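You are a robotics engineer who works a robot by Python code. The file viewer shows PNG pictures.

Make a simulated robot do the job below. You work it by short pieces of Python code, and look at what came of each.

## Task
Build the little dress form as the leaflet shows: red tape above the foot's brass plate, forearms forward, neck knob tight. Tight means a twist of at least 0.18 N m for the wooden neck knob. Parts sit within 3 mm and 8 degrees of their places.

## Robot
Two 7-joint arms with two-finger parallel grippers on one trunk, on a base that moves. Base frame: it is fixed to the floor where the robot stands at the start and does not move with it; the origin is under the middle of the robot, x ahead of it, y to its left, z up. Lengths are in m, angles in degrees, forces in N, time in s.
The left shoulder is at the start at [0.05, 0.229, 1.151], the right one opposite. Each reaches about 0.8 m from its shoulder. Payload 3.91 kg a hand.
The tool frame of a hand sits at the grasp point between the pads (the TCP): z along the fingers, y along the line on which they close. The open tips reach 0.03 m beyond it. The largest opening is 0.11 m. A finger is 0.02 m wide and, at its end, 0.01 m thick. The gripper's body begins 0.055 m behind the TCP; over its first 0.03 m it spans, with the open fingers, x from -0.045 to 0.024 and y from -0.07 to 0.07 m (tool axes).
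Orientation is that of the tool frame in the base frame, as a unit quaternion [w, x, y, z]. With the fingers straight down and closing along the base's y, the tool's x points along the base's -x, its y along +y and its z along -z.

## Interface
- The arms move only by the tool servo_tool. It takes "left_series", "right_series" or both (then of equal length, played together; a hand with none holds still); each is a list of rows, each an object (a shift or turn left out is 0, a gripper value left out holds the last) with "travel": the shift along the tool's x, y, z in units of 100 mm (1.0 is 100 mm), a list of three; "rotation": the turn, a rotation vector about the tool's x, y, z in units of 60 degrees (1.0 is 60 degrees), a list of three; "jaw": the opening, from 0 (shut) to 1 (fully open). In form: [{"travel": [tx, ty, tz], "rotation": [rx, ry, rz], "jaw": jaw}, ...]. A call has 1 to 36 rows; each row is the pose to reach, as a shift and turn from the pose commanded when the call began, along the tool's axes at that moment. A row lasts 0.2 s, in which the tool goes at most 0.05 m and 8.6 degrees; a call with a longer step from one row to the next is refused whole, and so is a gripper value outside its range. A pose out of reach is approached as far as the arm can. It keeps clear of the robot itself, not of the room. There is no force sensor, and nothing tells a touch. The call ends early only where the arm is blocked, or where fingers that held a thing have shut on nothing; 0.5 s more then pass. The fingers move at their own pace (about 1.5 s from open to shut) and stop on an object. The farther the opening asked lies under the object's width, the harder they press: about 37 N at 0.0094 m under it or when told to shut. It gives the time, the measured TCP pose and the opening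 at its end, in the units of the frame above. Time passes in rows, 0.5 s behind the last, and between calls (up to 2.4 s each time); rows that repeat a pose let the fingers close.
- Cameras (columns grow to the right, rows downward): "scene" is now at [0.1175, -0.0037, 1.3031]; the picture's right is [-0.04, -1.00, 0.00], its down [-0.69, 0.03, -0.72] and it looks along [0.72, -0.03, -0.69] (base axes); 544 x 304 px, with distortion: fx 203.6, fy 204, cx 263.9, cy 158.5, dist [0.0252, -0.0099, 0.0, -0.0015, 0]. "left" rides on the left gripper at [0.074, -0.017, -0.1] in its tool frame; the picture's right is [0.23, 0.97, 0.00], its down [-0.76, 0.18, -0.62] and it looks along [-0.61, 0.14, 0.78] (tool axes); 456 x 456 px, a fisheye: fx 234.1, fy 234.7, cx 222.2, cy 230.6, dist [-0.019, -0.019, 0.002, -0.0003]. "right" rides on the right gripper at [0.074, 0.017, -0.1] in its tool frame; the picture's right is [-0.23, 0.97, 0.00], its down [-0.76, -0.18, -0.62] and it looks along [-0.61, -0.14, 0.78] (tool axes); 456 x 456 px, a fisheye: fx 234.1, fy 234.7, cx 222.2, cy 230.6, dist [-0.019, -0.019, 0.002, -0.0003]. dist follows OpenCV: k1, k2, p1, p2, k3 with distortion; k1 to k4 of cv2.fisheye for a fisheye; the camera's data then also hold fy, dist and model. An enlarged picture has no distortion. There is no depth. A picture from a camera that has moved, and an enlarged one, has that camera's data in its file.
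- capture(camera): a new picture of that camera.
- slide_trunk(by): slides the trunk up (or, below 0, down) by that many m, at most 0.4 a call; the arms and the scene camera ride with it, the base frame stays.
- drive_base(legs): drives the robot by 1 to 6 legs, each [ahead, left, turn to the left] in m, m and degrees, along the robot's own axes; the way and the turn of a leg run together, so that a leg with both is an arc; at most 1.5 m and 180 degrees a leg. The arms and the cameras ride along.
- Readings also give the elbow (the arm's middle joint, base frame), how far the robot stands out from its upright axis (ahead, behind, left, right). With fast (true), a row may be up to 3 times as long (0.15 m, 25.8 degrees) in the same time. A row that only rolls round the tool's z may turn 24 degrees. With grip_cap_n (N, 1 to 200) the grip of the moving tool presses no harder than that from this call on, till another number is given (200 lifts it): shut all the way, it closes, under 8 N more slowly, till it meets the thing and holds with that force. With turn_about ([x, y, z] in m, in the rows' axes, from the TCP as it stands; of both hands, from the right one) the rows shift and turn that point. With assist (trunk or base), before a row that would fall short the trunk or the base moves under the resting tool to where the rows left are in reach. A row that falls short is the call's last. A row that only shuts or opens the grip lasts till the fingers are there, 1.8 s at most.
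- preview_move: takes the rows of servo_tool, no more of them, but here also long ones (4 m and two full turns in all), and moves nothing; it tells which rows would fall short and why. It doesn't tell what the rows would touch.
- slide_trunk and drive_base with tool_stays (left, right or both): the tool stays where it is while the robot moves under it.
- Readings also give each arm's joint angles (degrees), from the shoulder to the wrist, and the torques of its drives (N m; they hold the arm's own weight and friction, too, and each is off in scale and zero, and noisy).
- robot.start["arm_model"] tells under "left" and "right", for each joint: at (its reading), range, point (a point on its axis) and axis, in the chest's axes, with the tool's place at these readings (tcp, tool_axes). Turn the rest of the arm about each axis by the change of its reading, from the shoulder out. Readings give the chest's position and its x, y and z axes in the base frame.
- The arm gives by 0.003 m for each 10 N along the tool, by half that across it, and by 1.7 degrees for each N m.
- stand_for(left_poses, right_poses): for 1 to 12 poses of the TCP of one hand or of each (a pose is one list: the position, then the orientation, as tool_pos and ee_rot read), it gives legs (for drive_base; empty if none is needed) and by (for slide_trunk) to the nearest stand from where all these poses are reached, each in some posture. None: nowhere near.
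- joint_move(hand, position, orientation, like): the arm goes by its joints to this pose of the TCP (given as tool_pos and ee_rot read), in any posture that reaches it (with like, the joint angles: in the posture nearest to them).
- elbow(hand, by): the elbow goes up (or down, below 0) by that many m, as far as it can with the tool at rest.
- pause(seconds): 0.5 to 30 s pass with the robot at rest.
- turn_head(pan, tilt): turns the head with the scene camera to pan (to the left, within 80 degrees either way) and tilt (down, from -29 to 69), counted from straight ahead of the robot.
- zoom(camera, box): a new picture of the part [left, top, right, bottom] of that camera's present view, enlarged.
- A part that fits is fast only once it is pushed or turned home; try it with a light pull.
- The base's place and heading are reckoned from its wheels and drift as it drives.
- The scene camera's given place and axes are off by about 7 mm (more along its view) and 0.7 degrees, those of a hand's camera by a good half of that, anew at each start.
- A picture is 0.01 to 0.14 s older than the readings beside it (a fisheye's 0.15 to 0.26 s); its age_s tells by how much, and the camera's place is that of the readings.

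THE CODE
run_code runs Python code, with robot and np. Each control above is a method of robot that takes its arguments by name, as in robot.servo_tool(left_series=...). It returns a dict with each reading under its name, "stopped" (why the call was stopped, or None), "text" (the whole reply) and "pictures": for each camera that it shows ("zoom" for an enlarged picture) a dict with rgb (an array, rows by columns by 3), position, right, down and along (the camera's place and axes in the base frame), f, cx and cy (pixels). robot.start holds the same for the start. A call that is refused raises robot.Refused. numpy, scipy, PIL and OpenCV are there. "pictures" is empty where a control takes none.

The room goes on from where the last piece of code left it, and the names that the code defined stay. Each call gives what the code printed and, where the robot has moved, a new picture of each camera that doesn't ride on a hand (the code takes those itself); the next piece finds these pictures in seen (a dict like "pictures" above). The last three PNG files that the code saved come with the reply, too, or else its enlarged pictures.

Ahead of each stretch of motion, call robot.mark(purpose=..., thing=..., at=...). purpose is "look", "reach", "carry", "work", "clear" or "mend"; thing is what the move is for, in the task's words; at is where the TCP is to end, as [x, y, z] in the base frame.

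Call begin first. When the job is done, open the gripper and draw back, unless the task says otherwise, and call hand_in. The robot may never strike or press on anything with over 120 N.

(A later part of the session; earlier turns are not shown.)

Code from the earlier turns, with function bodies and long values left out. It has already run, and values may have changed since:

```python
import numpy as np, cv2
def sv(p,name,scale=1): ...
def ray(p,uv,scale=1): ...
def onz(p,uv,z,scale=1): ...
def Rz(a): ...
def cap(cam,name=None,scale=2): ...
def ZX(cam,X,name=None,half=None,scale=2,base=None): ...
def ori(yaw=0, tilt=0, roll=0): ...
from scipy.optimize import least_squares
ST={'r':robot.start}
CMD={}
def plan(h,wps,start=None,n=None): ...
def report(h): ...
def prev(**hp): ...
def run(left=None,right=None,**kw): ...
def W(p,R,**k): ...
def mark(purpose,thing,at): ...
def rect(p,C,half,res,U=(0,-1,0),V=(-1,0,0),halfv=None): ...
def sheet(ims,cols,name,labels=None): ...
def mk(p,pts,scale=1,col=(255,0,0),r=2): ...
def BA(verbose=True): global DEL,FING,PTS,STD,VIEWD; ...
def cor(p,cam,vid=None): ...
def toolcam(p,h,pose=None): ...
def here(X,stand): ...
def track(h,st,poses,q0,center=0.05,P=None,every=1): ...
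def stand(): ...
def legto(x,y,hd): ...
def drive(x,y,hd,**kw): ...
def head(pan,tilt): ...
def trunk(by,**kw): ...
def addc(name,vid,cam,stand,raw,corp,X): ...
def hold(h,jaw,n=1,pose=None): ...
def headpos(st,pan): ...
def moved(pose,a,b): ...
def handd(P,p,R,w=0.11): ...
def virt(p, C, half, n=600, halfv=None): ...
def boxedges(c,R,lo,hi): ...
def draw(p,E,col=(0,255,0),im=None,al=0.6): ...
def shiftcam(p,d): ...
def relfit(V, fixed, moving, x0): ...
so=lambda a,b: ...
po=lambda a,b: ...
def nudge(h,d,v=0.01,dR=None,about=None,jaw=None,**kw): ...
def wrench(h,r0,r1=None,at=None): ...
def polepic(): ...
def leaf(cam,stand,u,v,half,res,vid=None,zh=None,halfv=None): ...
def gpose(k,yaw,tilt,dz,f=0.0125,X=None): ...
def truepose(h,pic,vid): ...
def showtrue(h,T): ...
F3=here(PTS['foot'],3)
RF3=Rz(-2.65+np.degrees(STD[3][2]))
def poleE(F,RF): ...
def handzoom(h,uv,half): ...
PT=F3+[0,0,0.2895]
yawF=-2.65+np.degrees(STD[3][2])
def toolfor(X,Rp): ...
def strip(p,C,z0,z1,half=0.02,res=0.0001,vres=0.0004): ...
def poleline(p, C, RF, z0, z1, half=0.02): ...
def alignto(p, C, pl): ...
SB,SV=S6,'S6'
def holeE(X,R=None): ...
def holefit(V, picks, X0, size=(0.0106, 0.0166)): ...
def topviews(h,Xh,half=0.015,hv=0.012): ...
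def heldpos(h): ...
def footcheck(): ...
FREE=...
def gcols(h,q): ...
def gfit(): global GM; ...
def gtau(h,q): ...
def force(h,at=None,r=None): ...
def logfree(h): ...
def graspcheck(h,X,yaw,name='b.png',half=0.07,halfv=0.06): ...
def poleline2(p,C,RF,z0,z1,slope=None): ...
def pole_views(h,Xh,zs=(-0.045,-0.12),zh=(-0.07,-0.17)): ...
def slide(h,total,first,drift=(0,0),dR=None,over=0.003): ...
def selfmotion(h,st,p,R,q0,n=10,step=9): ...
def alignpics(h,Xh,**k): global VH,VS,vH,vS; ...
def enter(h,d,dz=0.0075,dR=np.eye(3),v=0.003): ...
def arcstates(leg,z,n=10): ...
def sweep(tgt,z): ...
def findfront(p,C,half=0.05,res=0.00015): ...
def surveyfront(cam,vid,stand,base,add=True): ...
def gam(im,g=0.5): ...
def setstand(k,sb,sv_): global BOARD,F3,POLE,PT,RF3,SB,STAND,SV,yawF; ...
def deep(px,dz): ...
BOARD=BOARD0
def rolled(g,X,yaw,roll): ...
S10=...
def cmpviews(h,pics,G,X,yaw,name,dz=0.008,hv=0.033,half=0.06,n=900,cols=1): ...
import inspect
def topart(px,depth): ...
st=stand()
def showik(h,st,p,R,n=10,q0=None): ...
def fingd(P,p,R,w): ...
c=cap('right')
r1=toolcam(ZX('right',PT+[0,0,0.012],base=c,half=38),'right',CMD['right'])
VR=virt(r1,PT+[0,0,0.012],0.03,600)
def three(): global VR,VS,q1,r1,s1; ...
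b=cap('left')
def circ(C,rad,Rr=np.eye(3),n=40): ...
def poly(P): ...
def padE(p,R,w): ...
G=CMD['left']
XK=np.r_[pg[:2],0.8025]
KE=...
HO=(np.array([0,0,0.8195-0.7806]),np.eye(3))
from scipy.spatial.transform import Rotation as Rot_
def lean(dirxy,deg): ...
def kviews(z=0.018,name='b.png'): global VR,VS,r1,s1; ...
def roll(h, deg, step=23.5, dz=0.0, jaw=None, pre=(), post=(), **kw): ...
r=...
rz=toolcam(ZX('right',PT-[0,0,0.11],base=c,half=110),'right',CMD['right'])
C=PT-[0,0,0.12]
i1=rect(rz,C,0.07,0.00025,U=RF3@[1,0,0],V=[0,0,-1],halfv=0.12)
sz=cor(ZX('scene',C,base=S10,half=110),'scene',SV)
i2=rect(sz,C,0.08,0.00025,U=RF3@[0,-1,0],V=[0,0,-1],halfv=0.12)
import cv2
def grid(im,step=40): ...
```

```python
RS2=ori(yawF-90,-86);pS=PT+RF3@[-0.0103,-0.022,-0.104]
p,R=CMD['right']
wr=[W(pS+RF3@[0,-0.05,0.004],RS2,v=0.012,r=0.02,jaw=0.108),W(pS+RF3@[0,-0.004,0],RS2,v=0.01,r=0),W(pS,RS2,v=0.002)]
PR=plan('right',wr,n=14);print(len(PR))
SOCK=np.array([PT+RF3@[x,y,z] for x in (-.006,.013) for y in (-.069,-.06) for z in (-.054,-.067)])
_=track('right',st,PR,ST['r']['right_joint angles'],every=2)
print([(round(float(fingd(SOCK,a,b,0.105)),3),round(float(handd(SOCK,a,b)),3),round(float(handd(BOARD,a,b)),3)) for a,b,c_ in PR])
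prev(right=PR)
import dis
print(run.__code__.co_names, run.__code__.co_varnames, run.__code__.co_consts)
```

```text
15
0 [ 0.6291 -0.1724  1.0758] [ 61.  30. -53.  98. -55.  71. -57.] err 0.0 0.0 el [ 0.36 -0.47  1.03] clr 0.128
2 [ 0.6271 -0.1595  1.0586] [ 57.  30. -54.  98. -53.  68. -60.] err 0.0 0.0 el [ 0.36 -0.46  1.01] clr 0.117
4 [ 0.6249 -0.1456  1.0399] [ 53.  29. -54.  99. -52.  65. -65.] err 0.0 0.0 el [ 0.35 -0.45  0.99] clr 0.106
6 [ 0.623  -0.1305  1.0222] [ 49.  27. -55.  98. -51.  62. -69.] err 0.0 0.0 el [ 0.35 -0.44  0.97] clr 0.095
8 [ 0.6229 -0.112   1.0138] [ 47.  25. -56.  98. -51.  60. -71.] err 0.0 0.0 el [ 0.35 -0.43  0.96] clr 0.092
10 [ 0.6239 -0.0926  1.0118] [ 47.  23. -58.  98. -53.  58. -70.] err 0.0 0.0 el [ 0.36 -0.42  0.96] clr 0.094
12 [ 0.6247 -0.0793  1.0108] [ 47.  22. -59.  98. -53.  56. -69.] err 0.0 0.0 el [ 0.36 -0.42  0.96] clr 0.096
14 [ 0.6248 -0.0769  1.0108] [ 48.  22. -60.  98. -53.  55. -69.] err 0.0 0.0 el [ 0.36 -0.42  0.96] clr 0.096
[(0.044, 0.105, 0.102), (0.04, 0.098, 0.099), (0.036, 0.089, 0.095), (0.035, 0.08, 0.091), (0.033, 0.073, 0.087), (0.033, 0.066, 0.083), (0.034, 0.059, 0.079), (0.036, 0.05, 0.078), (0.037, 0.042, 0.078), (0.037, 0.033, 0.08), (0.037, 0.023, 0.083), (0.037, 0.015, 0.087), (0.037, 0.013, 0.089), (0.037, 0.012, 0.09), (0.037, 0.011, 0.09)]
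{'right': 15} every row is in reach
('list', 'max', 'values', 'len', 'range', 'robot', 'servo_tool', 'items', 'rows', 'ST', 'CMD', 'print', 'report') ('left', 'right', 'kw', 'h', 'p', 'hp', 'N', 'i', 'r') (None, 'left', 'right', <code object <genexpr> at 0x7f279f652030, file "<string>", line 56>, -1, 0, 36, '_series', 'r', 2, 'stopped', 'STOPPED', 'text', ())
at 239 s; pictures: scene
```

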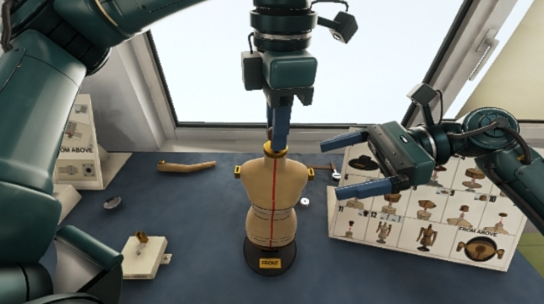

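```python
def torows(h,P):
    p0,R0=CMD[h];out=[]
    for p_,R_,j in P:
        row={'travel':(R0.T@(p_-p0)*10).tolist(),'rotation':(np.degrees(Rot_.from_matrix(R0.T@R_).as_rotvec())/60).tolist()}
        if j is not None: row['jaw']=min(1,j/0.11)
        out.append(row)
    return out
Lr=[{'jaw':0.038/0.11}]*2+[{'rotation':[0,0,-322*i/14/60]} for i in range(1,15)]
PR=plan('right',wr,n=15);print(len(PR),len(Lr))
PR=(PR+[PR[-1]]*3)[:16]
mark('reach','dress form (hold its chest steady)',pS)
r=robot.servo_tool(left_series=Lr,right_series=torows('right',PR));ST['r']=r
CMD['right']=PR[-1][:2];CMD['left']=(CMD['left'][0],CMD['left'][1]@Rz(-322));report('left');report('right')
c=cap('right','a.png',2)
rz=toolcam(ZX('right',PT-[0,0,0.1],base=c,half=150),'right',CMD['right'])
sv(draw(virt(rz,PT+RF3@[-0.01,-0.01,-0.1],0.085,900,0.06),padE(*CMD['right'],r['right_grip_width'])+poly([PT+RF3@[-0.0103+0.0424*np.cos(t),0.05*np.sin(t),-0.098] for t in np.linspace(0,2*np.pi,60)])),'b.png')
```

```text
15 16
t=242.7 left p=[ 0.6357 -0.0544  1.1572] err_mm=[-2.7 -1.2  0. ] err_deg=[ 0.    0.   -0.25] grip=0.0385 stopped=None
   q [148.2, 32.5, -120.6, 111.4, 136.1, -81.7, 148.8] tau [10.13, -0.41, 3.63, -3.96, 0.22, 0.1, 0.13] elbow [0.6173, 0.2443, 1.3721] chest [0.2648, -0.0026, 1.1512]
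t=242.7 right p=[ 0.6262 -0.0768  1.0101] err_mm=[ 1.4  0.1 -0.7] err_deg=[-0.02 -0.22  0.17] grip=0.1085 stopped=None
   q [45.4, 19.2, -56.1, 97.4, -57.1, 58.3, -67.7] tau [13.74, -1.76, 2.48, 2.66, 0.99, -0.64, 0.06] elbow [0.3597, -0.4042, 0.9495] chest [0.2648, -0.0026, 1.1512]
at 243 s; pictures: scene, a.png, b.png
```

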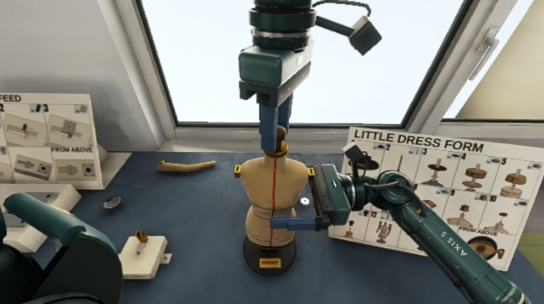

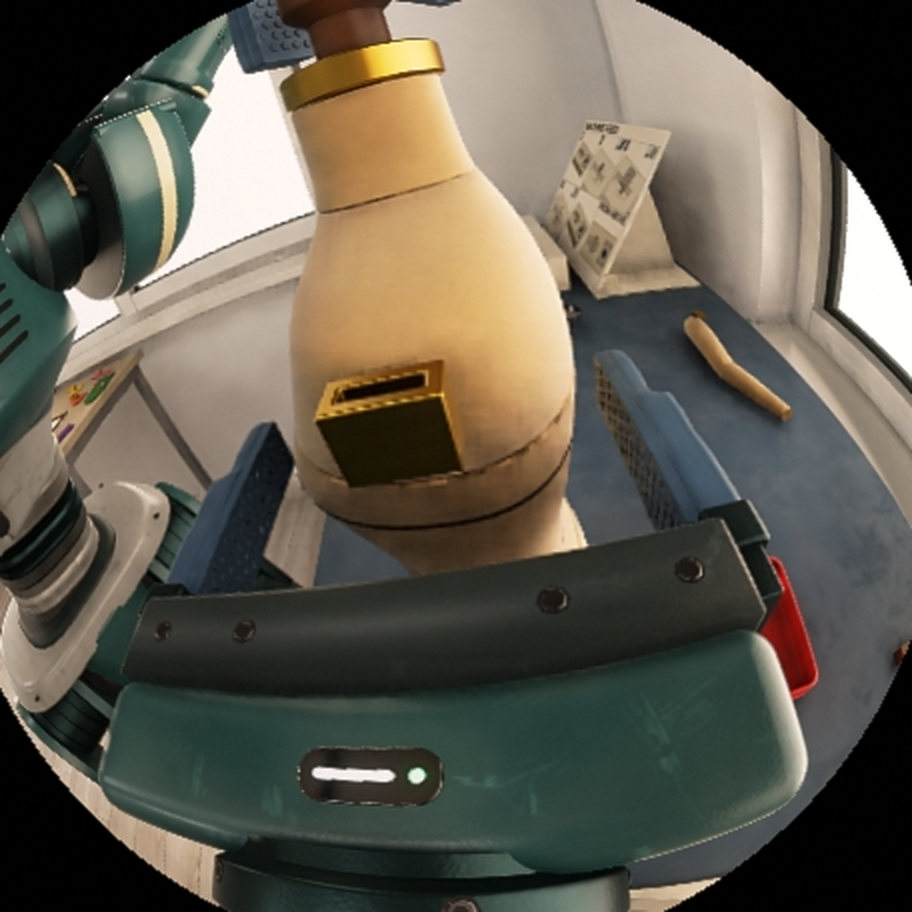

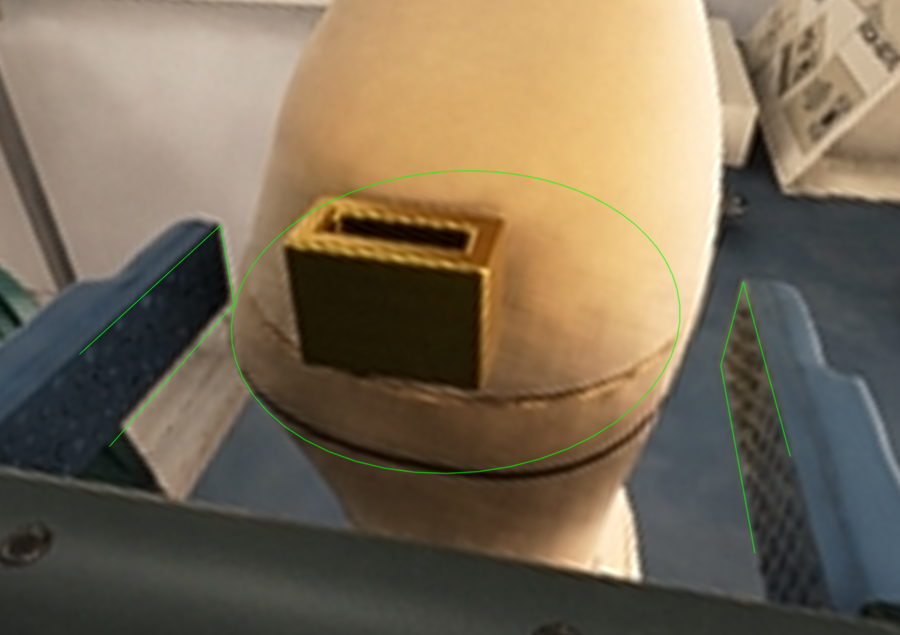

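```python
logfree('left');logfree('right');gfit()
p,R=CMD['right'];pg=p+RF3@[0.0008,0,0]
mark('work','dress form (hold its chest steady)',pg)
r=run(right=[(pg,R,0.094),(pg,R,0.0),(pg,R,0.0)],grip_cap_n=16);force('right',[0,0,0.022])
c=cap('right')
def gapview(name='b.png'):
    global r2
    r2=toolcam(ZX('right',PT+[0,0,0.002],base=c,half=45),'right',CMD['right']);v=virt(r2,PT+[0,0,0.0],0.022,900,0.012)['rgb']
    if name: sv(v,name)
    return v
g0=gapview()
k4=toolcam(ZX('left',XK,base=b,half=60),'left',G);sv(draw(virt(k4,XK,0.036,900),KE),'a.png')
```

```text
masses [2.6092 0.5461 1.3914] rms 1.0088577726067105
t=244.6 right p=[ 0.6265 -0.0763  1.0095] err_mm=[ 0.9  0.6 -1.3] err_deg=[-0.02 -0.22  0.17] grip=0.0824 stopped=None
   q [45.4, 19.1, -56.2, 97.3, -57.2, 58.2, -67.7] tau [14.03, -1.64, 2.07, 2.46, 0.98, -0.58, 0.08] elbow [0.363, -0.4078, 0.9486] chest [0.2649, -0.0026, 1.1512]
   ext F [-1.3 -0.2  0.4] M [-0.02 -0.04 -0.29] dtau [ 0.59  0.05 -0.47 -0.5   0.01  0.04  0.01]
at 245 s; pictures: scene, b.png, a.png
```

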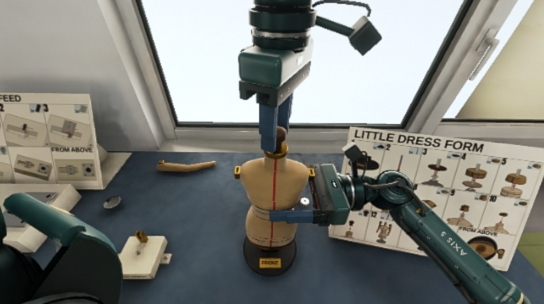

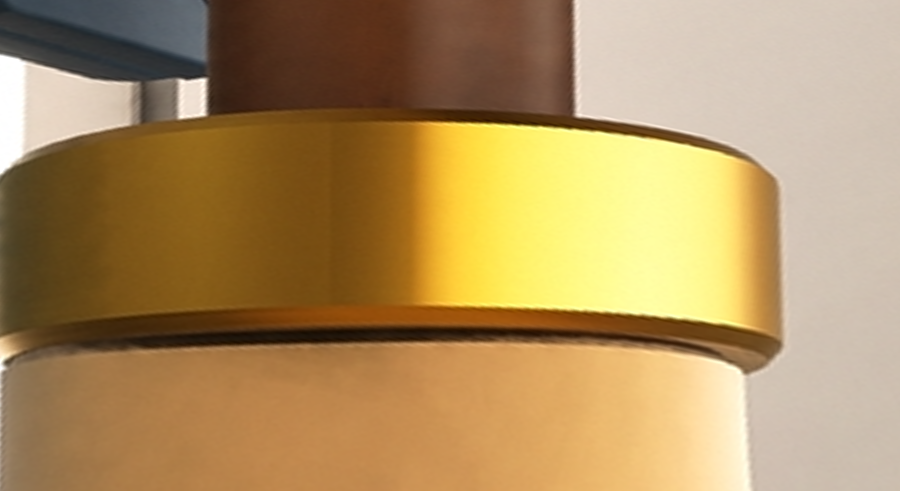

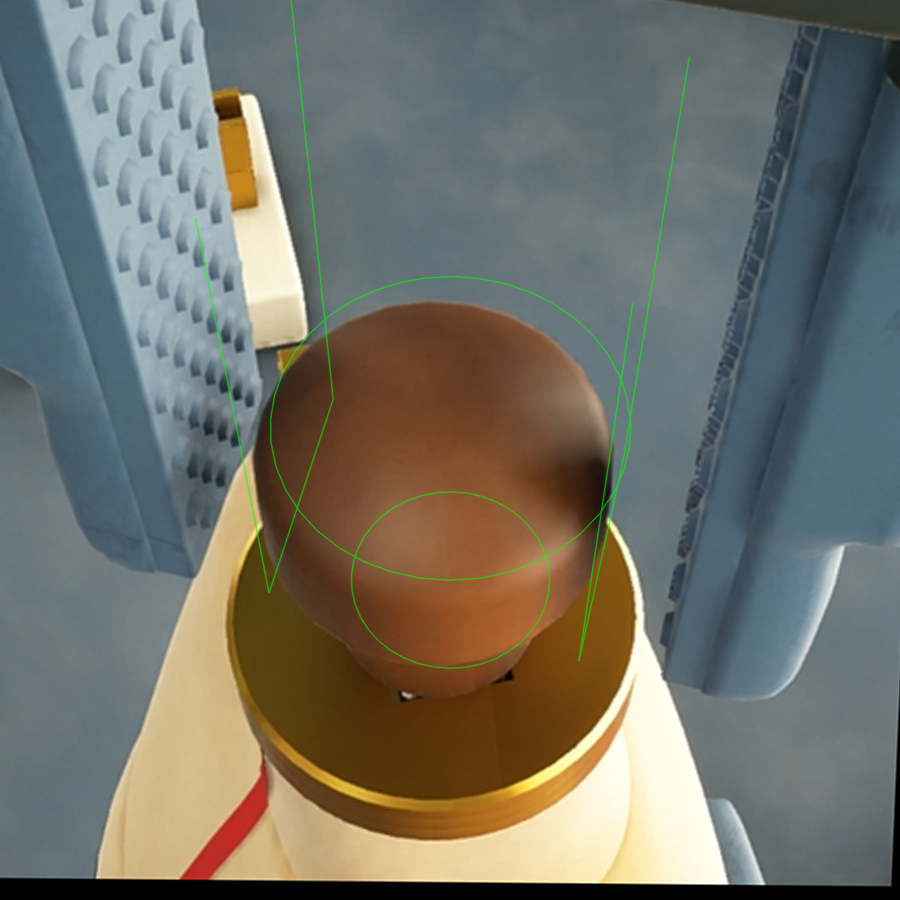

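```python
vk=virt(k4,XK,0.036,900)
dk=G[1].T@(onz(vk,np.array([432.,454.]),.807)-onz(vk,np.array([450.,428.]),.807));print(dk*1e3)
p,R=CMD['left'];pg=p+R@(dk*0.75)
mark('work','neck knob',pg)
r=run(left=[(pg,R,0.034),(pg,R,0.0),(pg,R,0.0)],grip_cap_n=15);force('left',HO[0])
def t7(): return ST['r']['left_joint torques'][6]-0.09
tot=0
r=roll('left',188,dz=0.0005);tot+=188;print('turned',tot,'t7',round(t7(),2))
while abs(t7())<0.15 and tot<310 and not r['stopped']:
    r=roll('left',33,step=11);tot+=33;print('turned',tot,'t7',round(t7(),2))
force('left',HO[0]);force('right',[0,0,0.022])
g1=gapview()
k4=toolcam(ZX('left',XK,base=b,half=60),'left',G);sv(draw(virt(k4,XK,0.036,900),KE),'a.png')
```

```text
[2.6252 0.79   0.    ]
t=245.9 left p=[ 0.6348 -0.054   1.1564] err_mm=[-2.1  0.6 -0.8] err_deg=[-0.06  0.1  -0.25] grip=0.0264 stopped=None
   q [148.2, 32.4, -120.4, 111.6, 136.1, -81.5, 149.0] tau [9.45, -0.18, 3.74, -4.04, 0.17, 0.11, 0.09] elbow [0.6157, 0.2438, 1.3742] chest [0.2649, -0.0026, 1.1513]
   ext F [-0.3 -0.2 -0.3] M [ 0.05 -0.09 -0.  ] dtau [-0.11  0.28  0.08 -0.14  0.02 -0.    0.  ]
t=248.0 left p=[ 0.6344 -0.0558  1.1548] err_mm=[-2.5 -1.2 -1.9] err_deg=[-0.26  0.   -0.15] grip=0.0264 stopped=None
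   q [119.5, 38.0, -86.3, 111.5, 120.1, -100.8, -23.7] tau [12.2, 1.27, 5.54, -2.98, -0.12, -0.35, 0.0] elbow [0.6897, 0.2344, 1.2749] chest [0.2651, -0.0026, 1.1513]
turned 188 t7 -0.09
t=249.0 left p=[ 0.6339 -0.0555  1.1547] err_mm=[-3.  -0.9 -2. ] err_deg=[0. 0. 0.] grip=0.0264 stopped=None
   q [116.2, 37.7, -82.4, 111.6, 118.5, -103.3, -55.3] tau [12.96, 0.27, 4.98, -2.9, -0.13, -0.33, 0.14] elbow [0.6948, 0.2282, 1.267] chest [0.2649, -0.0025, 1.1512]
turned 221 t7 0.05
t=249.9 left p=[ 0.6357 -0.0547  1.1556] err_mm=[-1.2 -0.1 -1.1] err_deg=[-0.1   0.13 -0.36] grip=0.0264 stopped=None
   q [114.9, 37.7, -81.1, 111.6, 118.0, -104.0, -88.2] tau [11.38, 1.19, 4.8, -2.28, -0.24, -0.21, 0.0] elbow [0.6964, 0.2282, 1.2635] chest [0.2625, -0.0029, 1.1508]
turned 254 t7 -0.09
t=250.9 left p=[ 0.6359 -0.0548  1.1556] err_mm=[-1.  -0.2 -1.1] err_deg=[ 0.06 -0.15 -0.39] grip=0.0264 stopped=None
   q [114.0, 37.5, -80.0, 111.7, 117.5, -104.7, -120.8] tau [11.28, 1.07, 4.85, -2.71, -0.14, -0.08, 0.03] elbow [0.702, 0.2238, 1.2607] chest [0.2625, -0.0029, 1.1506]
turned 287 t7 -0.06
t=252.0 left p=[ 0.6362 -0.0546  1.1555] err_mm=[-0.7 -0.  -1.2] err_deg=[ 0.09 -0.07 -0.34] grip=0.0264 stopped=None
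   q [112.5, 37.3, -78.2, 111.6, 116.9, -106.0, -153.3] tau [11.21, 0.08, 4.97, -2.64, -0.18, -0.09, 0.04] elbow [0.7052, 0.223, 1.2528] chest [0.2637, -0.0037, 1.1519]
turned 320 t7 -0.05
   ext F [-2.1  0.7 -0.6] M [-0.21 -0.1   0.05] dtau [-0.58 -0.08  0.26 -0.6  -0.33 -0.2  -0.05]
   ext F [1.8 1.3 0.4] M [-0.04 -0.01 -0.42] dtau [-0.13 -0.15 -0.48  0.18  0.23  0.8  -0.02]
at 252 s; pictures: scene, b.png, a.png
```

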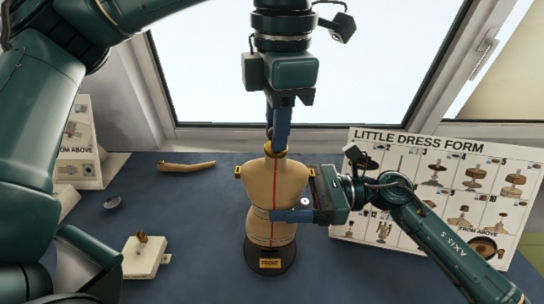

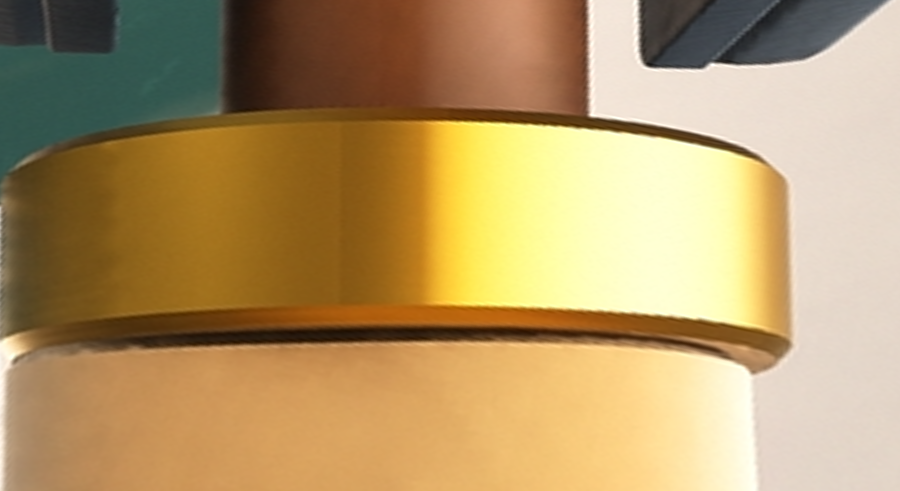

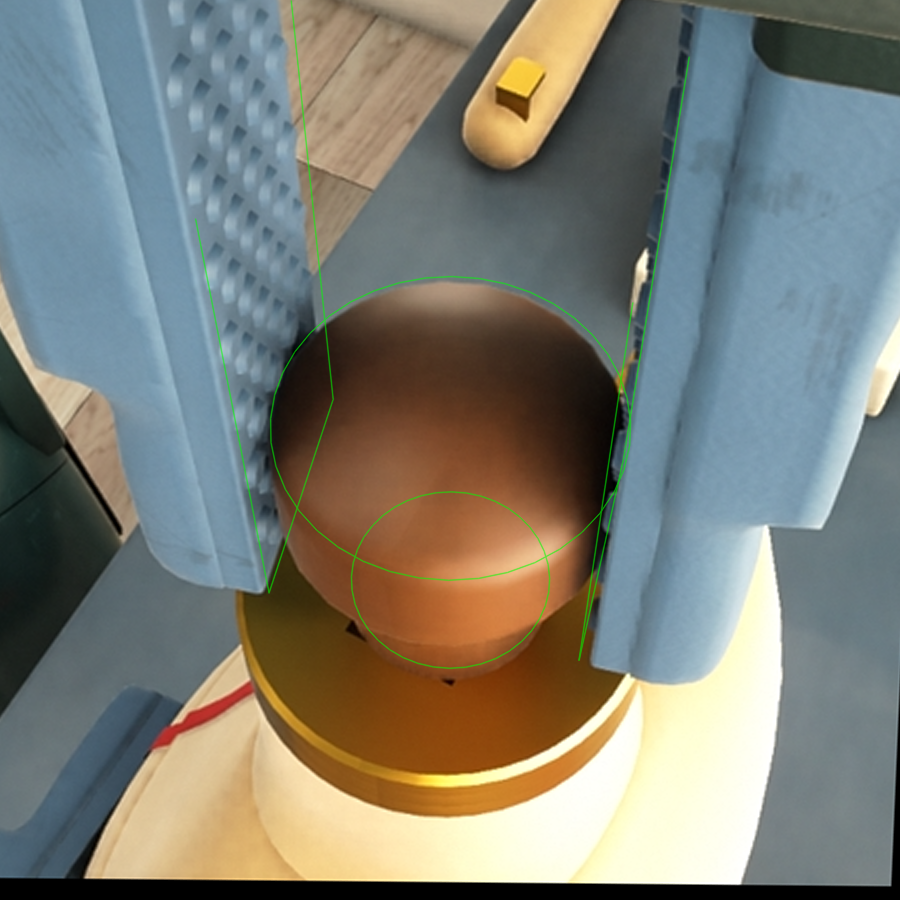

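```python
def enh(im,s=25,g=4):
    f=im.astype(np.float32);bl=cv2.GaussianBlur(f,(0,0),s);f=cv2.GaussianBlur(f,(0,0),1.5)
    return np.clip(128+g*128*(f-bl).mean(2,keepdims=True)/(bl.mean(2,keepdims=True)+20),0,255).astype(np.uint8).repeat(3,2)
def knobpics():
    a=virt(toolcam(ZX('left',XK-[0,0,0.005],base=b,half=40),'left',G),XK-[0,0,0.005],0.02,600)
    r_=virt(toolcam(ZX('right',PT+[0,0,0.008],base=c,half=38),'right',CMD['right']),PT+[-0.002,0,0.008],0.02,600)
    return a,r_
b=cap('left');XKn=CMD['left'][0]-[0,0,0.017]
def knobpics():
    a=virt(toolcam(ZX('left',XKn-[0,0,0.005],base=b,half=40),'left',G),XK-[0,0,0.005],0.02,600)
    r_=virt(toolcam(ZX('right',PT+[0,0,0.008],base=c,half=38),'right',CMD['right']),PT+[-0.002,0,0.008],0.02,600)
    return a,r_
A0,B0=knobpics()
sheet([A0['rgb'],B0['rgb'],enh(A0['rgb'],8,8),enh(B0['rgb'],8,8)],2,'a.png')
s1=cor(ZX('scene',PT+[0,0,0.01],base=S10,half=30),'scene',SV);sv(virt(s1,PT+[0,0,0.005],0.025,900,0.018)['rgb'],'b.png')
```

```text
at 252 s; pictures: a.png, b.png
```

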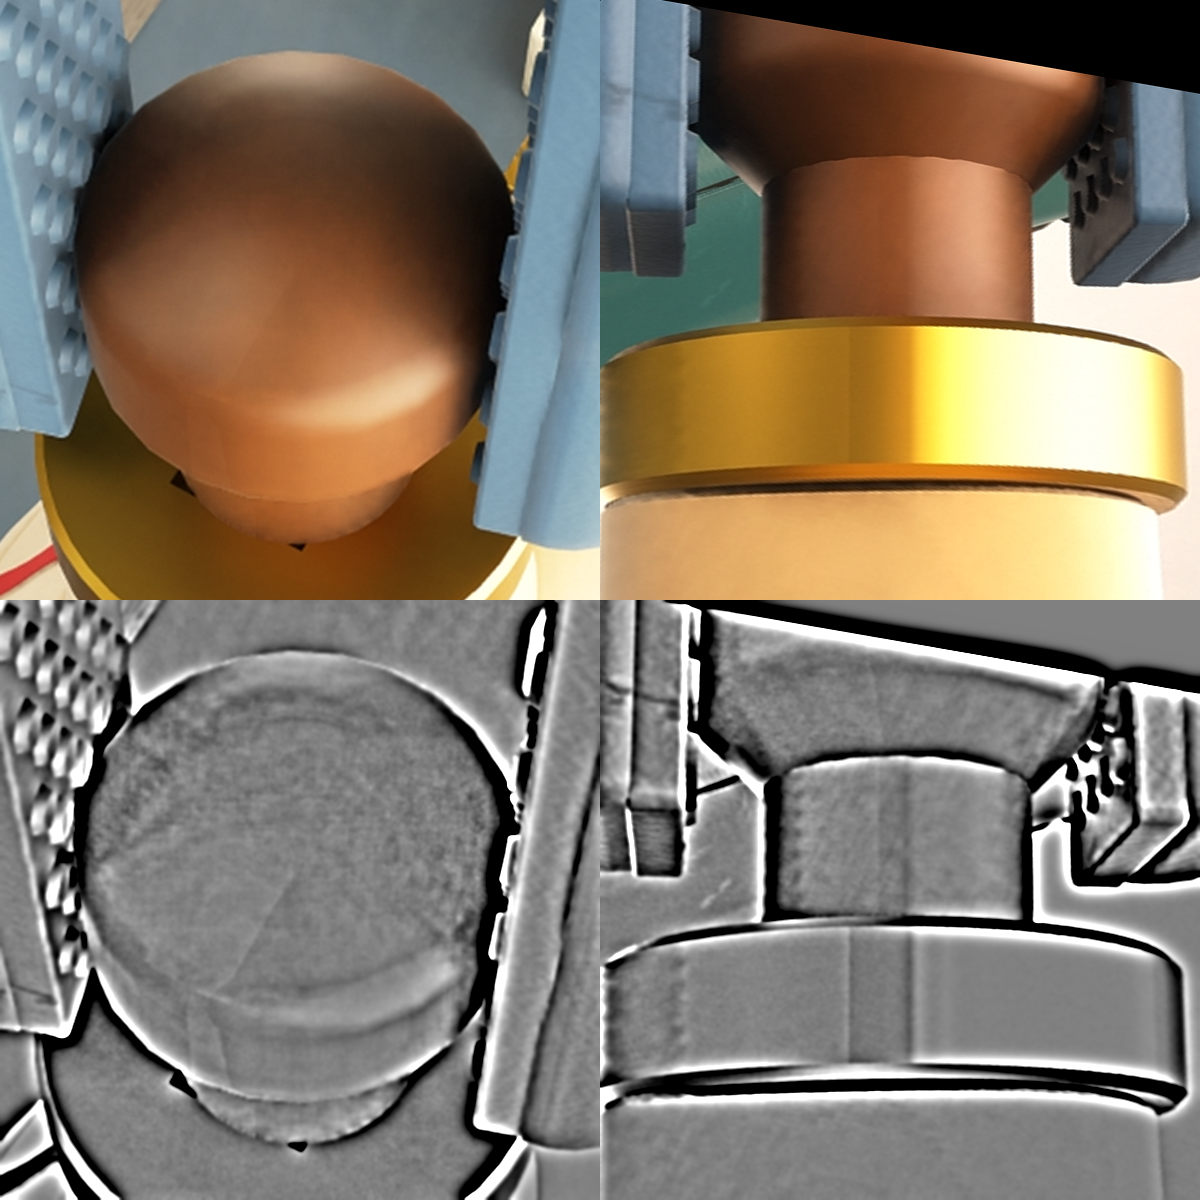

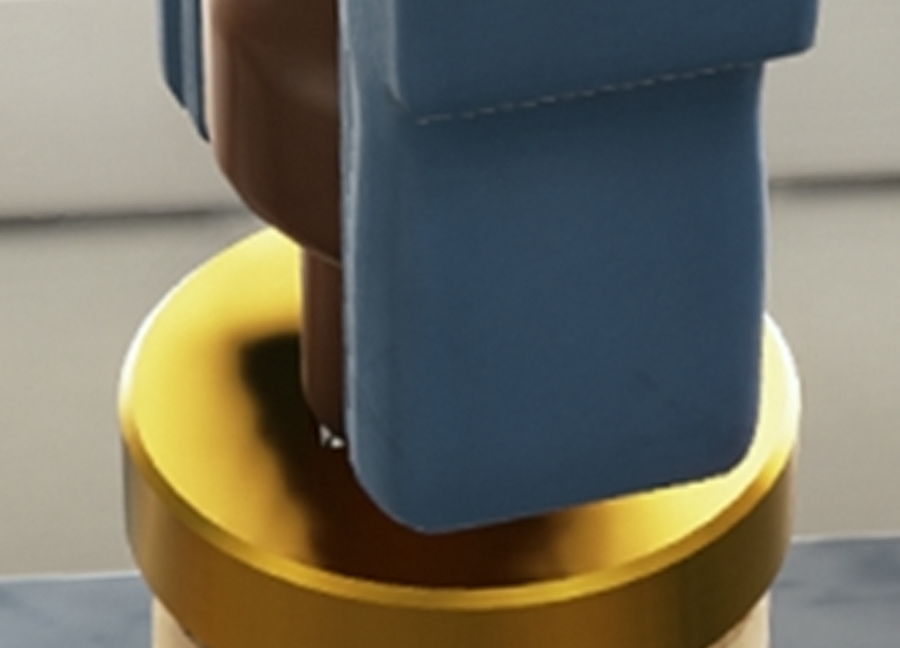

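```python
def zat(v,uv,axis,rad):
    c_=np.array(v['position']);d=ray(v,np.array(uv,float));d=d[1] if len(d)==2 else d
    D=np.linalg.norm((axis-c_)[:2])-rad;return c_[2]+d[2]*D/np.linalg.norm(d[:2])
# distance from widths
c_=np.array(B0['position']);D0=np.linalg.norm(PT+[-0.002,0,0.008]-c_)
print('stem width mm',(1031-763)/15,'D',D0)
ax=c_+(PT+[-0.002,0,0.008]-c_)*18/((1031-763)/15)
zj=zat(B0,(297,156),ax,0.009);zw=zat(B0,(297,316),ax,0.0182);zw2=zat(B0,(297,325),ax,0.019);zb=zat(B0,(297,465),ax,0.019);zb2=zat(B0,(297,480),ax,0.0182)
print('junction-washer top',(zj-zw)*1e3,'chamfer',(zw-zw2)*1e3,'washer',(zw-zb2)*1e3)
ax2=PT+[-0.001,0,0]
print('stem h',(zat(VR,(290,380),ax2,0.009)-zat(VR,(290,522),ax2,0.009))*1e3,'gap before',(zat(VR,(290,522),ax2,0.009)-zat(VR,(290,573),ax2,0.0182))*1e3, 'junction-washer before',(zat(VR,(290,380),ax2,0.009)-zat(VR,(290,573),ax2,0.0182))*1e3)
print([ (round(q[6]),t[6]) for q,t in FREE['left']][-15:])
```

```text
stem width mm 17.866666666666667 D 0.12101587216245221
junction-washer top 12.281487839542748 chamfer 0.6869614396485257 washer 9.332884998201285
stem h 12.211179414155282 gap before 0.5871225419846748 junction-washer before 12.798301956139957
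[(10, 0.07), (10, 0.04), (-123, 0.13), (8, 0.06), (-26, 0.13), (10, 0.03), (-135, 0.13), (9, 0.04), (-62, 0.06), (-86, 0.12), (7, 0.14), (-47, 0.12), (71, 0.07), (158, 0.09), (149, 0.13)]
at 252 s; pictures: none, as the robot has not moved
```

```python
r=roll('left',5,step=0.85);print('t7',t7());force('left',HO[0]);force('right',[0,0,0.022])
A1,B1=knobpics()
def rim(A):
    return cv2.resize(A['rgb'][30:200,80:520],None,fx=2.6,fy=2.6,interpolation=cv2.INTER_CUBIC)
sheet([rim(A0),rim(A1)],1,'a.png')
def rimprof(A):
    im=A['rgb'].astype(float);s=im[...,0]-im[...,2];P=[]
    for u in range(140,480,2):
        col=s[20:220,u];thr=(col[:8].mean()+max(col.max()*0.3,5))/2
        lo=np.median(col[:10]);i=np.argmax(col>lo+14);P.append((u,20+i-1+(lo+14-col[i-1])/(col[i]-col[i-1])))
    Q=np.array([onz(A,np.array(p_),0.807) for p_ in P])[:,:2]*1e3;Q-=XK[:2]*1e3
    f=least_squares(lambda x:np.linalg.norm(Q-x[:2],axis=1)-x[2],[0,0,14],loss='soft_l1',f_scale=0.1);an=np.unwrap(np.arctan2(*(Q-f.x[:2]).T[::-1]));return an,np.clip(f.fun,-.15,.15)
for A in (A0,A1):
    an,e=rimprof(A);sp={n:np.mean(e*np.exp(-1j*n*an)) for n in range(12,50)};n=max(sp,key=lambda k:abs(sp[k]));print(n,abs(sp[n]),[(k,round(abs(sp[k]),3),round(-np.degrees(np.angle(sp[k]))/k,2)) for k in (20,24,32)])
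```

```text
t=253.4 left p=[ 0.6364 -0.056   1.1555] err_mm=[-0.5 -1.4 -1.2] err_deg=[-0.16 -0.01 -0.06] grip=0.0265 stopped=None
   q [112.4, 37.2, -78.3, 111.5, 116.8, -105.8, -157.8] tau [13.18, 0.54, 6.52, -3.05, -0.14, 0.55, 0.0] elbow [0.7022, 0.2241, 1.2547] chest [0.2633, -0.0026, 1.1517]
t7 -0.09
   ext F [-1.2  1.4 -5.2] M [ 0.18 -0.1   0.09] dtau [ 1.36  0.36  1.79 -1.02 -0.29  0.44 -0.09]
   ext F [1.8 0.5 1. ] M [-0.24  0.05 -0.29] dtau [-0.64 -0.33 -0.54  0.21  0.23  0.63 -0.07]
23 0.02549813338835901 [(20, np.float64(0.005), np.float64(6.47)), (24, np.float64(0.025), np.float64(5.91)), (32, np.float64(0.006), np.float64(-5.51))]
16 0.019485377682421888 [(20, np.float64(0.015), np.float64(-8.07)), (24, np.float64(0.008), np.float64(7.41)), (32, np.float64(0.006), np.float64(5.49))]
at 253 s; pictures: scene, a.png
```

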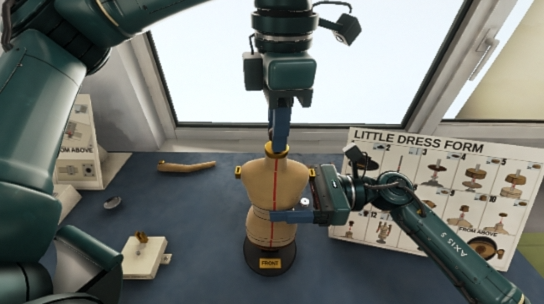

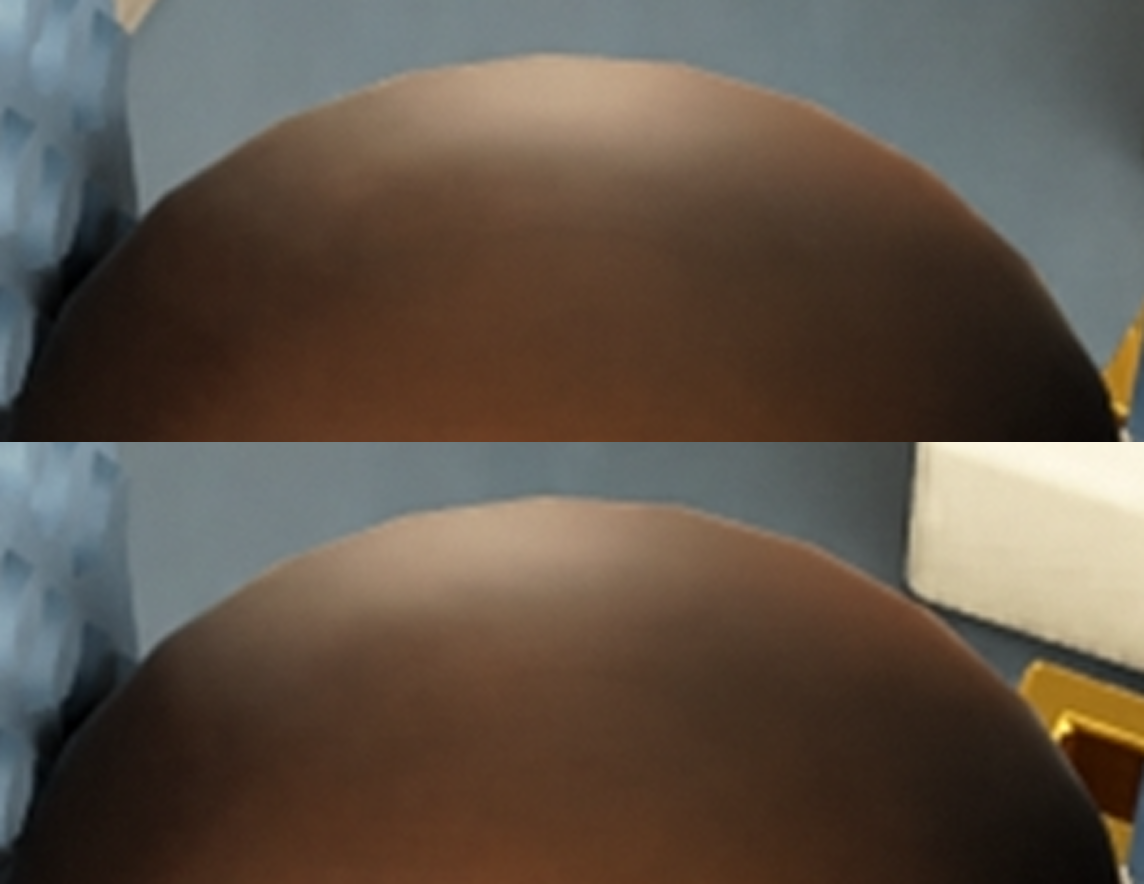

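```python
r=roll('left',-322,pre=[0.037],post=[0.0],grip_cap_n=18);print(r['left_grip_width'],'t7 free',t7())
def turn(deg,step=15,tail=(3,1.2)):
    main=deg-sum(tail);n=max(1,int(np.ceil(main/step)));a=list(np.linspace(0,main,n+1)[1:])+list(main+np.cumsum(tail))
    r=robot.servo_tool(left_series=[{'rotation':[0,0,x/60]} for x in a]);ST['r']=r
    CMD['left']=(CMD['left'][0],CMD['left'][1]@Rz(deg));report('left');return r
As=[knobpics()[0]];tot=0
while tot<200 and not r['stopped']:
    r=turn(52.5);tot+=52.5;print('turned',tot,'t7',round(t7(),2));As.append(knobpics()[0])
    if abs(t7())>0.16: break
force('left',HO[0]);force('right',[0,0,0.022])
sheet([rim(A)[:260] for A in As],1,'a.png')
fs=cor(ZX('scene',F3-[0.03,0,0.03],base=S10,half=45),'scene',SV)
sv(mk(fs,np.array([here(PTS[k],5) for k in ('frFL','frFR','frNL','frNR')]),2),'c.png')
```

```text
t=258.0 left p=[ 0.6336 -0.0556  1.1557] err_mm=[-3.3 -1.  -1. ] err_deg=[-0.2  -0.11 -0.18] grip=0.0261 stopped=None
   q [148.6, 32.1, -121.2, 111.8, 136.3, -80.6, 145.8] tau [10.14, -0.06, 3.38, -3.92, 0.23, 0.09, 0.13] elbow [0.6133, 0.2397, 1.3767] chest [0.263, -0.0025, 1.1518]
0.0261 t7 free 0.04000000000000001
t=259.5 left p=[ 0.6339 -0.0558  1.1556] err_mm=[-3.  -1.2 -1.1] err_deg=[ 0.01 -0.23 -0.26] grip=0.0261 stopped=None
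   q [139.3, 35.6, -109.9, 111.6, 130.0, -87.3, 99.3] tau [10.0, 0.09, 4.57, -3.52, 0.11, 0.04, 0.02] elbow [0.645, 0.2432, 1.3464] chest [0.2623, -0.0032, 1.1516]
turned 52.5 t7 -0.07
t=261.4 left p=[ 0.6355 -0.0566  1.1546] err_mm=[-1.4 -2.  -2.1] err_deg=[-0.05 -0.1  -0.16] grip=0.0261 stopped=None
   q [131.8, 37.2, -100.8, 111.5, 125.8, -92.5, 50.9] tau [13.05, -0.48, 6.24, -3.65, 0.43, -0.04, 0.07] elbow [0.6665, 0.242, 1.3186] chest [0.2641, -0.0026, 1.1514]
turned 105.0 t7 -0.02
t=262.9 left p=[ 0.6354 -0.0543  1.1551] err_mm=[-1.5  0.3 -1.6] err_deg=[-0.18 -0.15  0.11] grip=0.0261 stopped=None
   q [124.3, 38.2, -92.1, 111.8, 122.1, -97.4, 1.9] tau [12.75, 0.92, 6.39, -3.61, 0.18, -0.49, -0.09] elbow [0.6842, 0.2377, 1.2931] chest [0.2634, -0.0033, 1.1511]
turned 157.5 t7 -0.18
   ext F [-1.1 -3.  -7.3] M [ 0.09 -0.15  0.18] dtau [ 1.63  1.21  1.79 -0.95  0.03 -0.6  -0.18]
   ext F [-1.1  1.9 -0.2] M [-0.01 -0.03 -0.3 ] dtau [ 0.88  0.65  0.14 -0.64  0.1   0.04  0.  ]
at 263 s; pictures: scene, a.png, c.png
```

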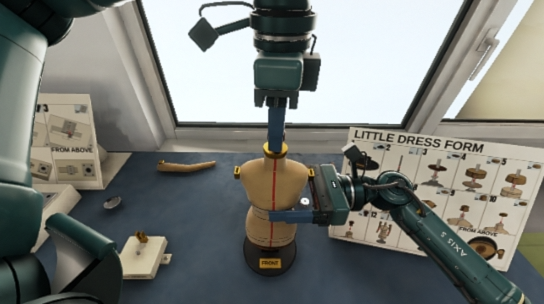

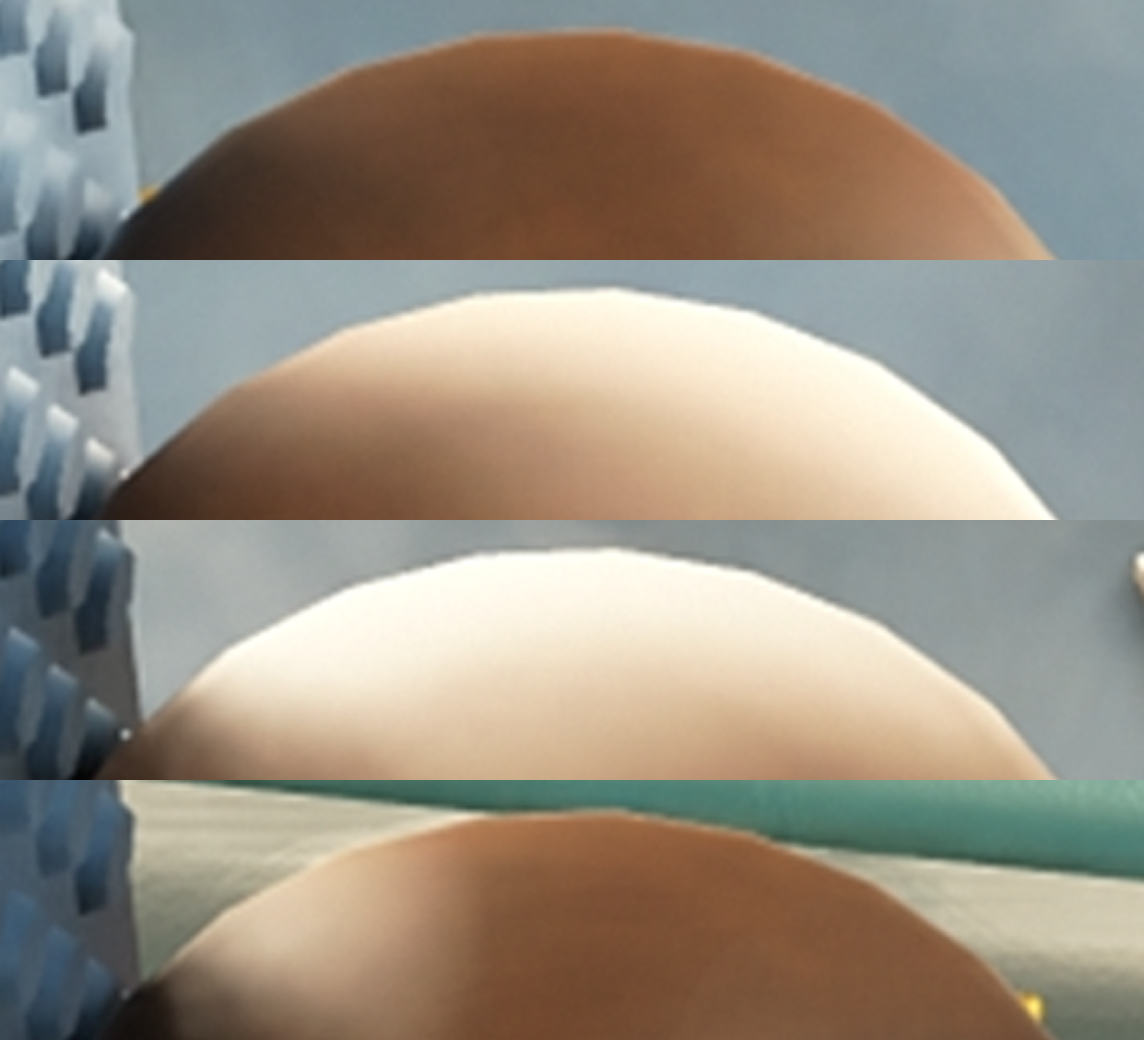

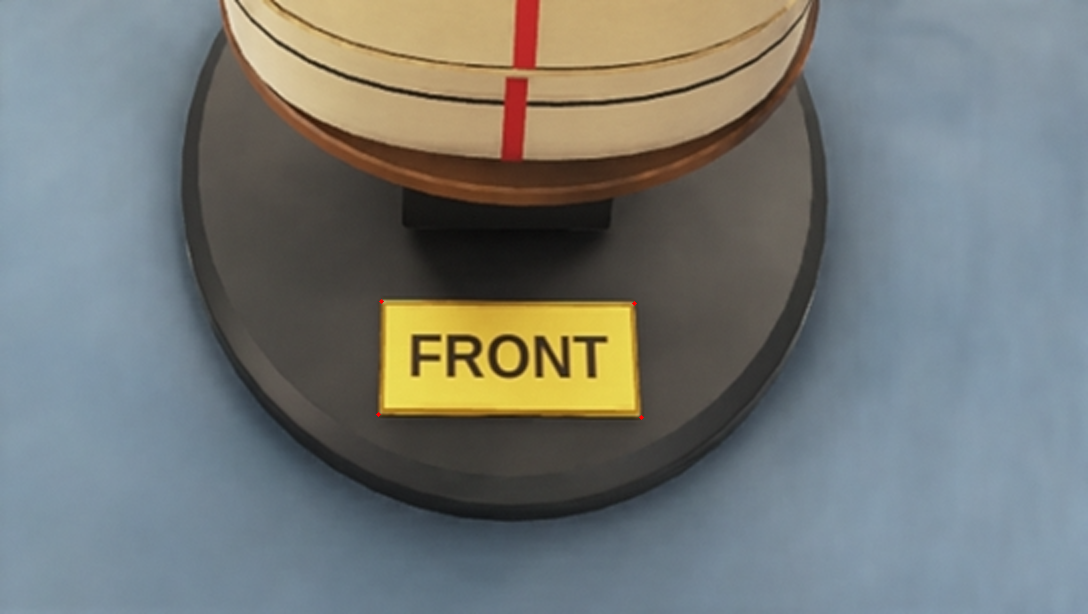

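```python
r=roll('left',8,step=2,dz=0.002);print('t7',round(t7(),2));As=[As[-1],knobpics()[0]];force('left',HO[0])
n=0
while abs(t7())<0.27 and n<3 and not r['stopped']:
    r=roll('left',8,step=2);n+=1;print('t7',round(t7(),2));As.append(knobpics()[0])
force('left',HO[0]);force('right',[0,0,0.022])
sheet([rim(A)[:220] for A in As],1,'a.png')
```

```text
t=263.9 left p=[ 0.6355 -0.0544  1.1551] err_mm=[-1.4  0.2  0.4] err_deg=[-0.25 -0.04  0.11] grip=0.0261 stopped=None
   q [122.8, 38.3, -90.5, 111.7, 121.5, -98.3, -5.6] tau [10.96, -0.36, 4.91, -2.93, 0.05, -0.4, -0.1] elbow [0.6868, 0.2364, 1.2893] chest [0.2632, -0.0033, 1.1511]
t7 -0.19
   ext F [-1.4 -0.6 -1.5] M [-0.29 -0.09  0.19] dtau [-0.26 -0.11  0.28 -0.35 -0.1  -0.52 -0.19]
t=265.6 left p=[ 0.6352 -0.0553  1.1551] err_mm=[-1.7 -0.7  0.4] err_deg=[0.   0.   0.26] grip=0.0261 stopped=None
   q [122.5, 38.0, -90.2, 111.5, 121.3, -98.7, -13.3] tau [9.75, -0.19, 3.86, -2.01, 0.0, 0.0, -0.01] elbow [0.6872, 0.2354, 1.2925] chest [0.2631, -0.0033, 1.1513]
t7 -0.1
t=266.7 left p=[ 0.6353 -0.0551  1.1551] err_mm=[-1.6 -0.5  0.4] err_deg=[0.   0.   0.45] grip=0.0261 stopped=None
   q [121.1, 38.1, -88.6, 111.6, 120.8, -99.5, -20.5] tau [10.17, 0.19, 4.21, -1.8, 0.02, -0.13, -0.13] elbow [0.6877, 0.2374, 1.2835] chest [0.2631, -0.0033, 1.1513]
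t7 -0.22
t=267.8 left p=[ 0.6352 -0.0551  1.1549] err_mm=[-1.7 -0.5  0.2] err_deg=[-0.27 -0.24  0.3 ] grip=0.0266 stopped=None
   q [119.9, 38.1, -87.0, 111.8, 119.9, -100.3, -28.0] tau [10.08, -0.91, 4.27, -1.97, 0.06, -0.03, -0.08] elbow [0.6891, 0.2319, 1.2823] chest [0.2631, -0.0033, 1.1513]
t7 -0.17
   ext F [-0.1  0.7  2.6] M [-0.23  0.09  0.17] dtau [-1.3  -0.78 -0.4   0.47 -0.08 -0.15 -0.17]
   ext F [ 1.   1.7 -1.4] M [-0.29  0.05 -0.35] dtau [ 0.48 -0.34  0.4   0.33  0.65  0.31 -0.07]
at 268 s; pictures: scene, a.png
```

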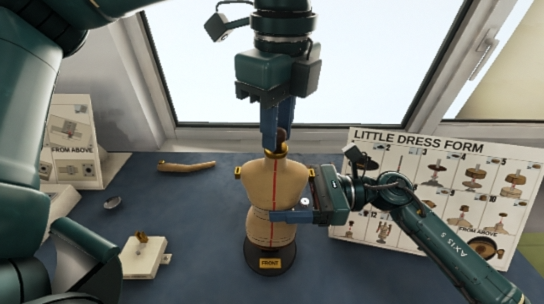

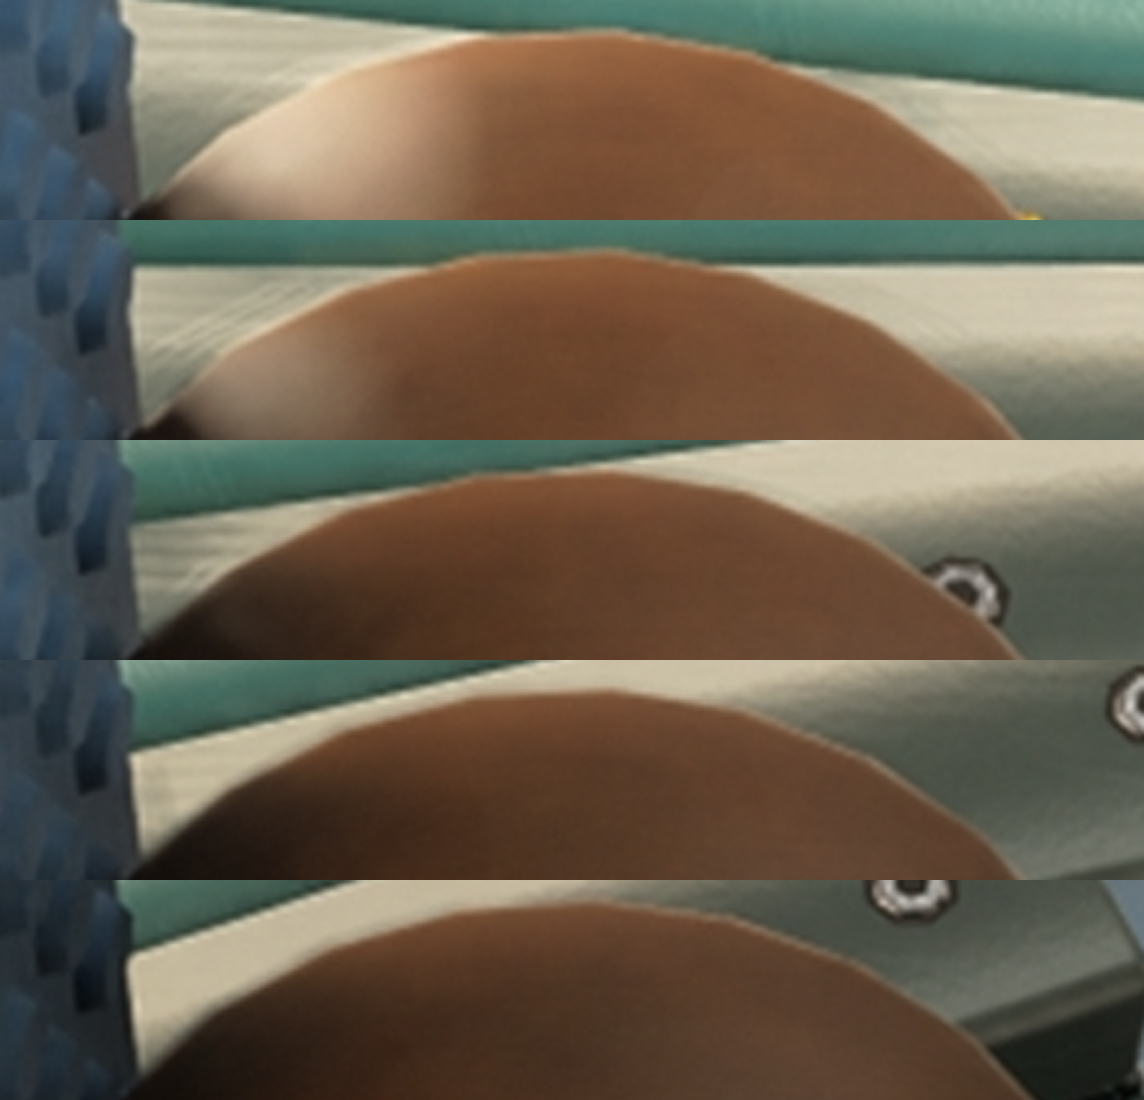

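```python
r=roll('left',18,step=3,pre=[0.0],grip_cap_n=32);print('t7',round(t7(),2));As=[As[-1],knobpics()[0]]
n=0
while abs(t7())<0.29 and n<3 and not r['stopped']:
    r=roll('left',12,step=3);n+=1;print('t7',round(t7(),2));As.append(knobpics()[0])
force('left',HO[0]);force('right',[0,0,0.022])
sheet([rim(A)[:220] for A in As],1,'a.png');g2=gapview()
```

```text
t=269.4 left p=[ 0.6354 -0.0549  1.1548] err_mm=[-1.5 -0.3  0.1] err_deg=[-0.25 -0.42  0.3 ] grip=0.0262 stopped=None
   q [118.1, 38.1, -84.9, 111.8, 119.2, -101.6, -45.3] tau [9.94, -0.64, 4.16, -1.98, 0.16, 0.02, -0.2] elbow [0.6928, 0.2339, 1.2761] chest [0.2636, -0.0036, 1.1511]
t7 -0.29
   ext F [-0.7  0.5  2.9] M [-0.16 -0.11  0.28] dtau [-1.53 -0.57 -0.53  0.36  0.01 -0.1  -0.29]
   ext F [ 0.8  1.8 -1.4] M [-0.34  0.01 -0.22] dtau [ 0.79  0.14  0.22  0.21  0.68  0.08 -0.02]
at 269 s; pictures: scene, a.png, b.png
```

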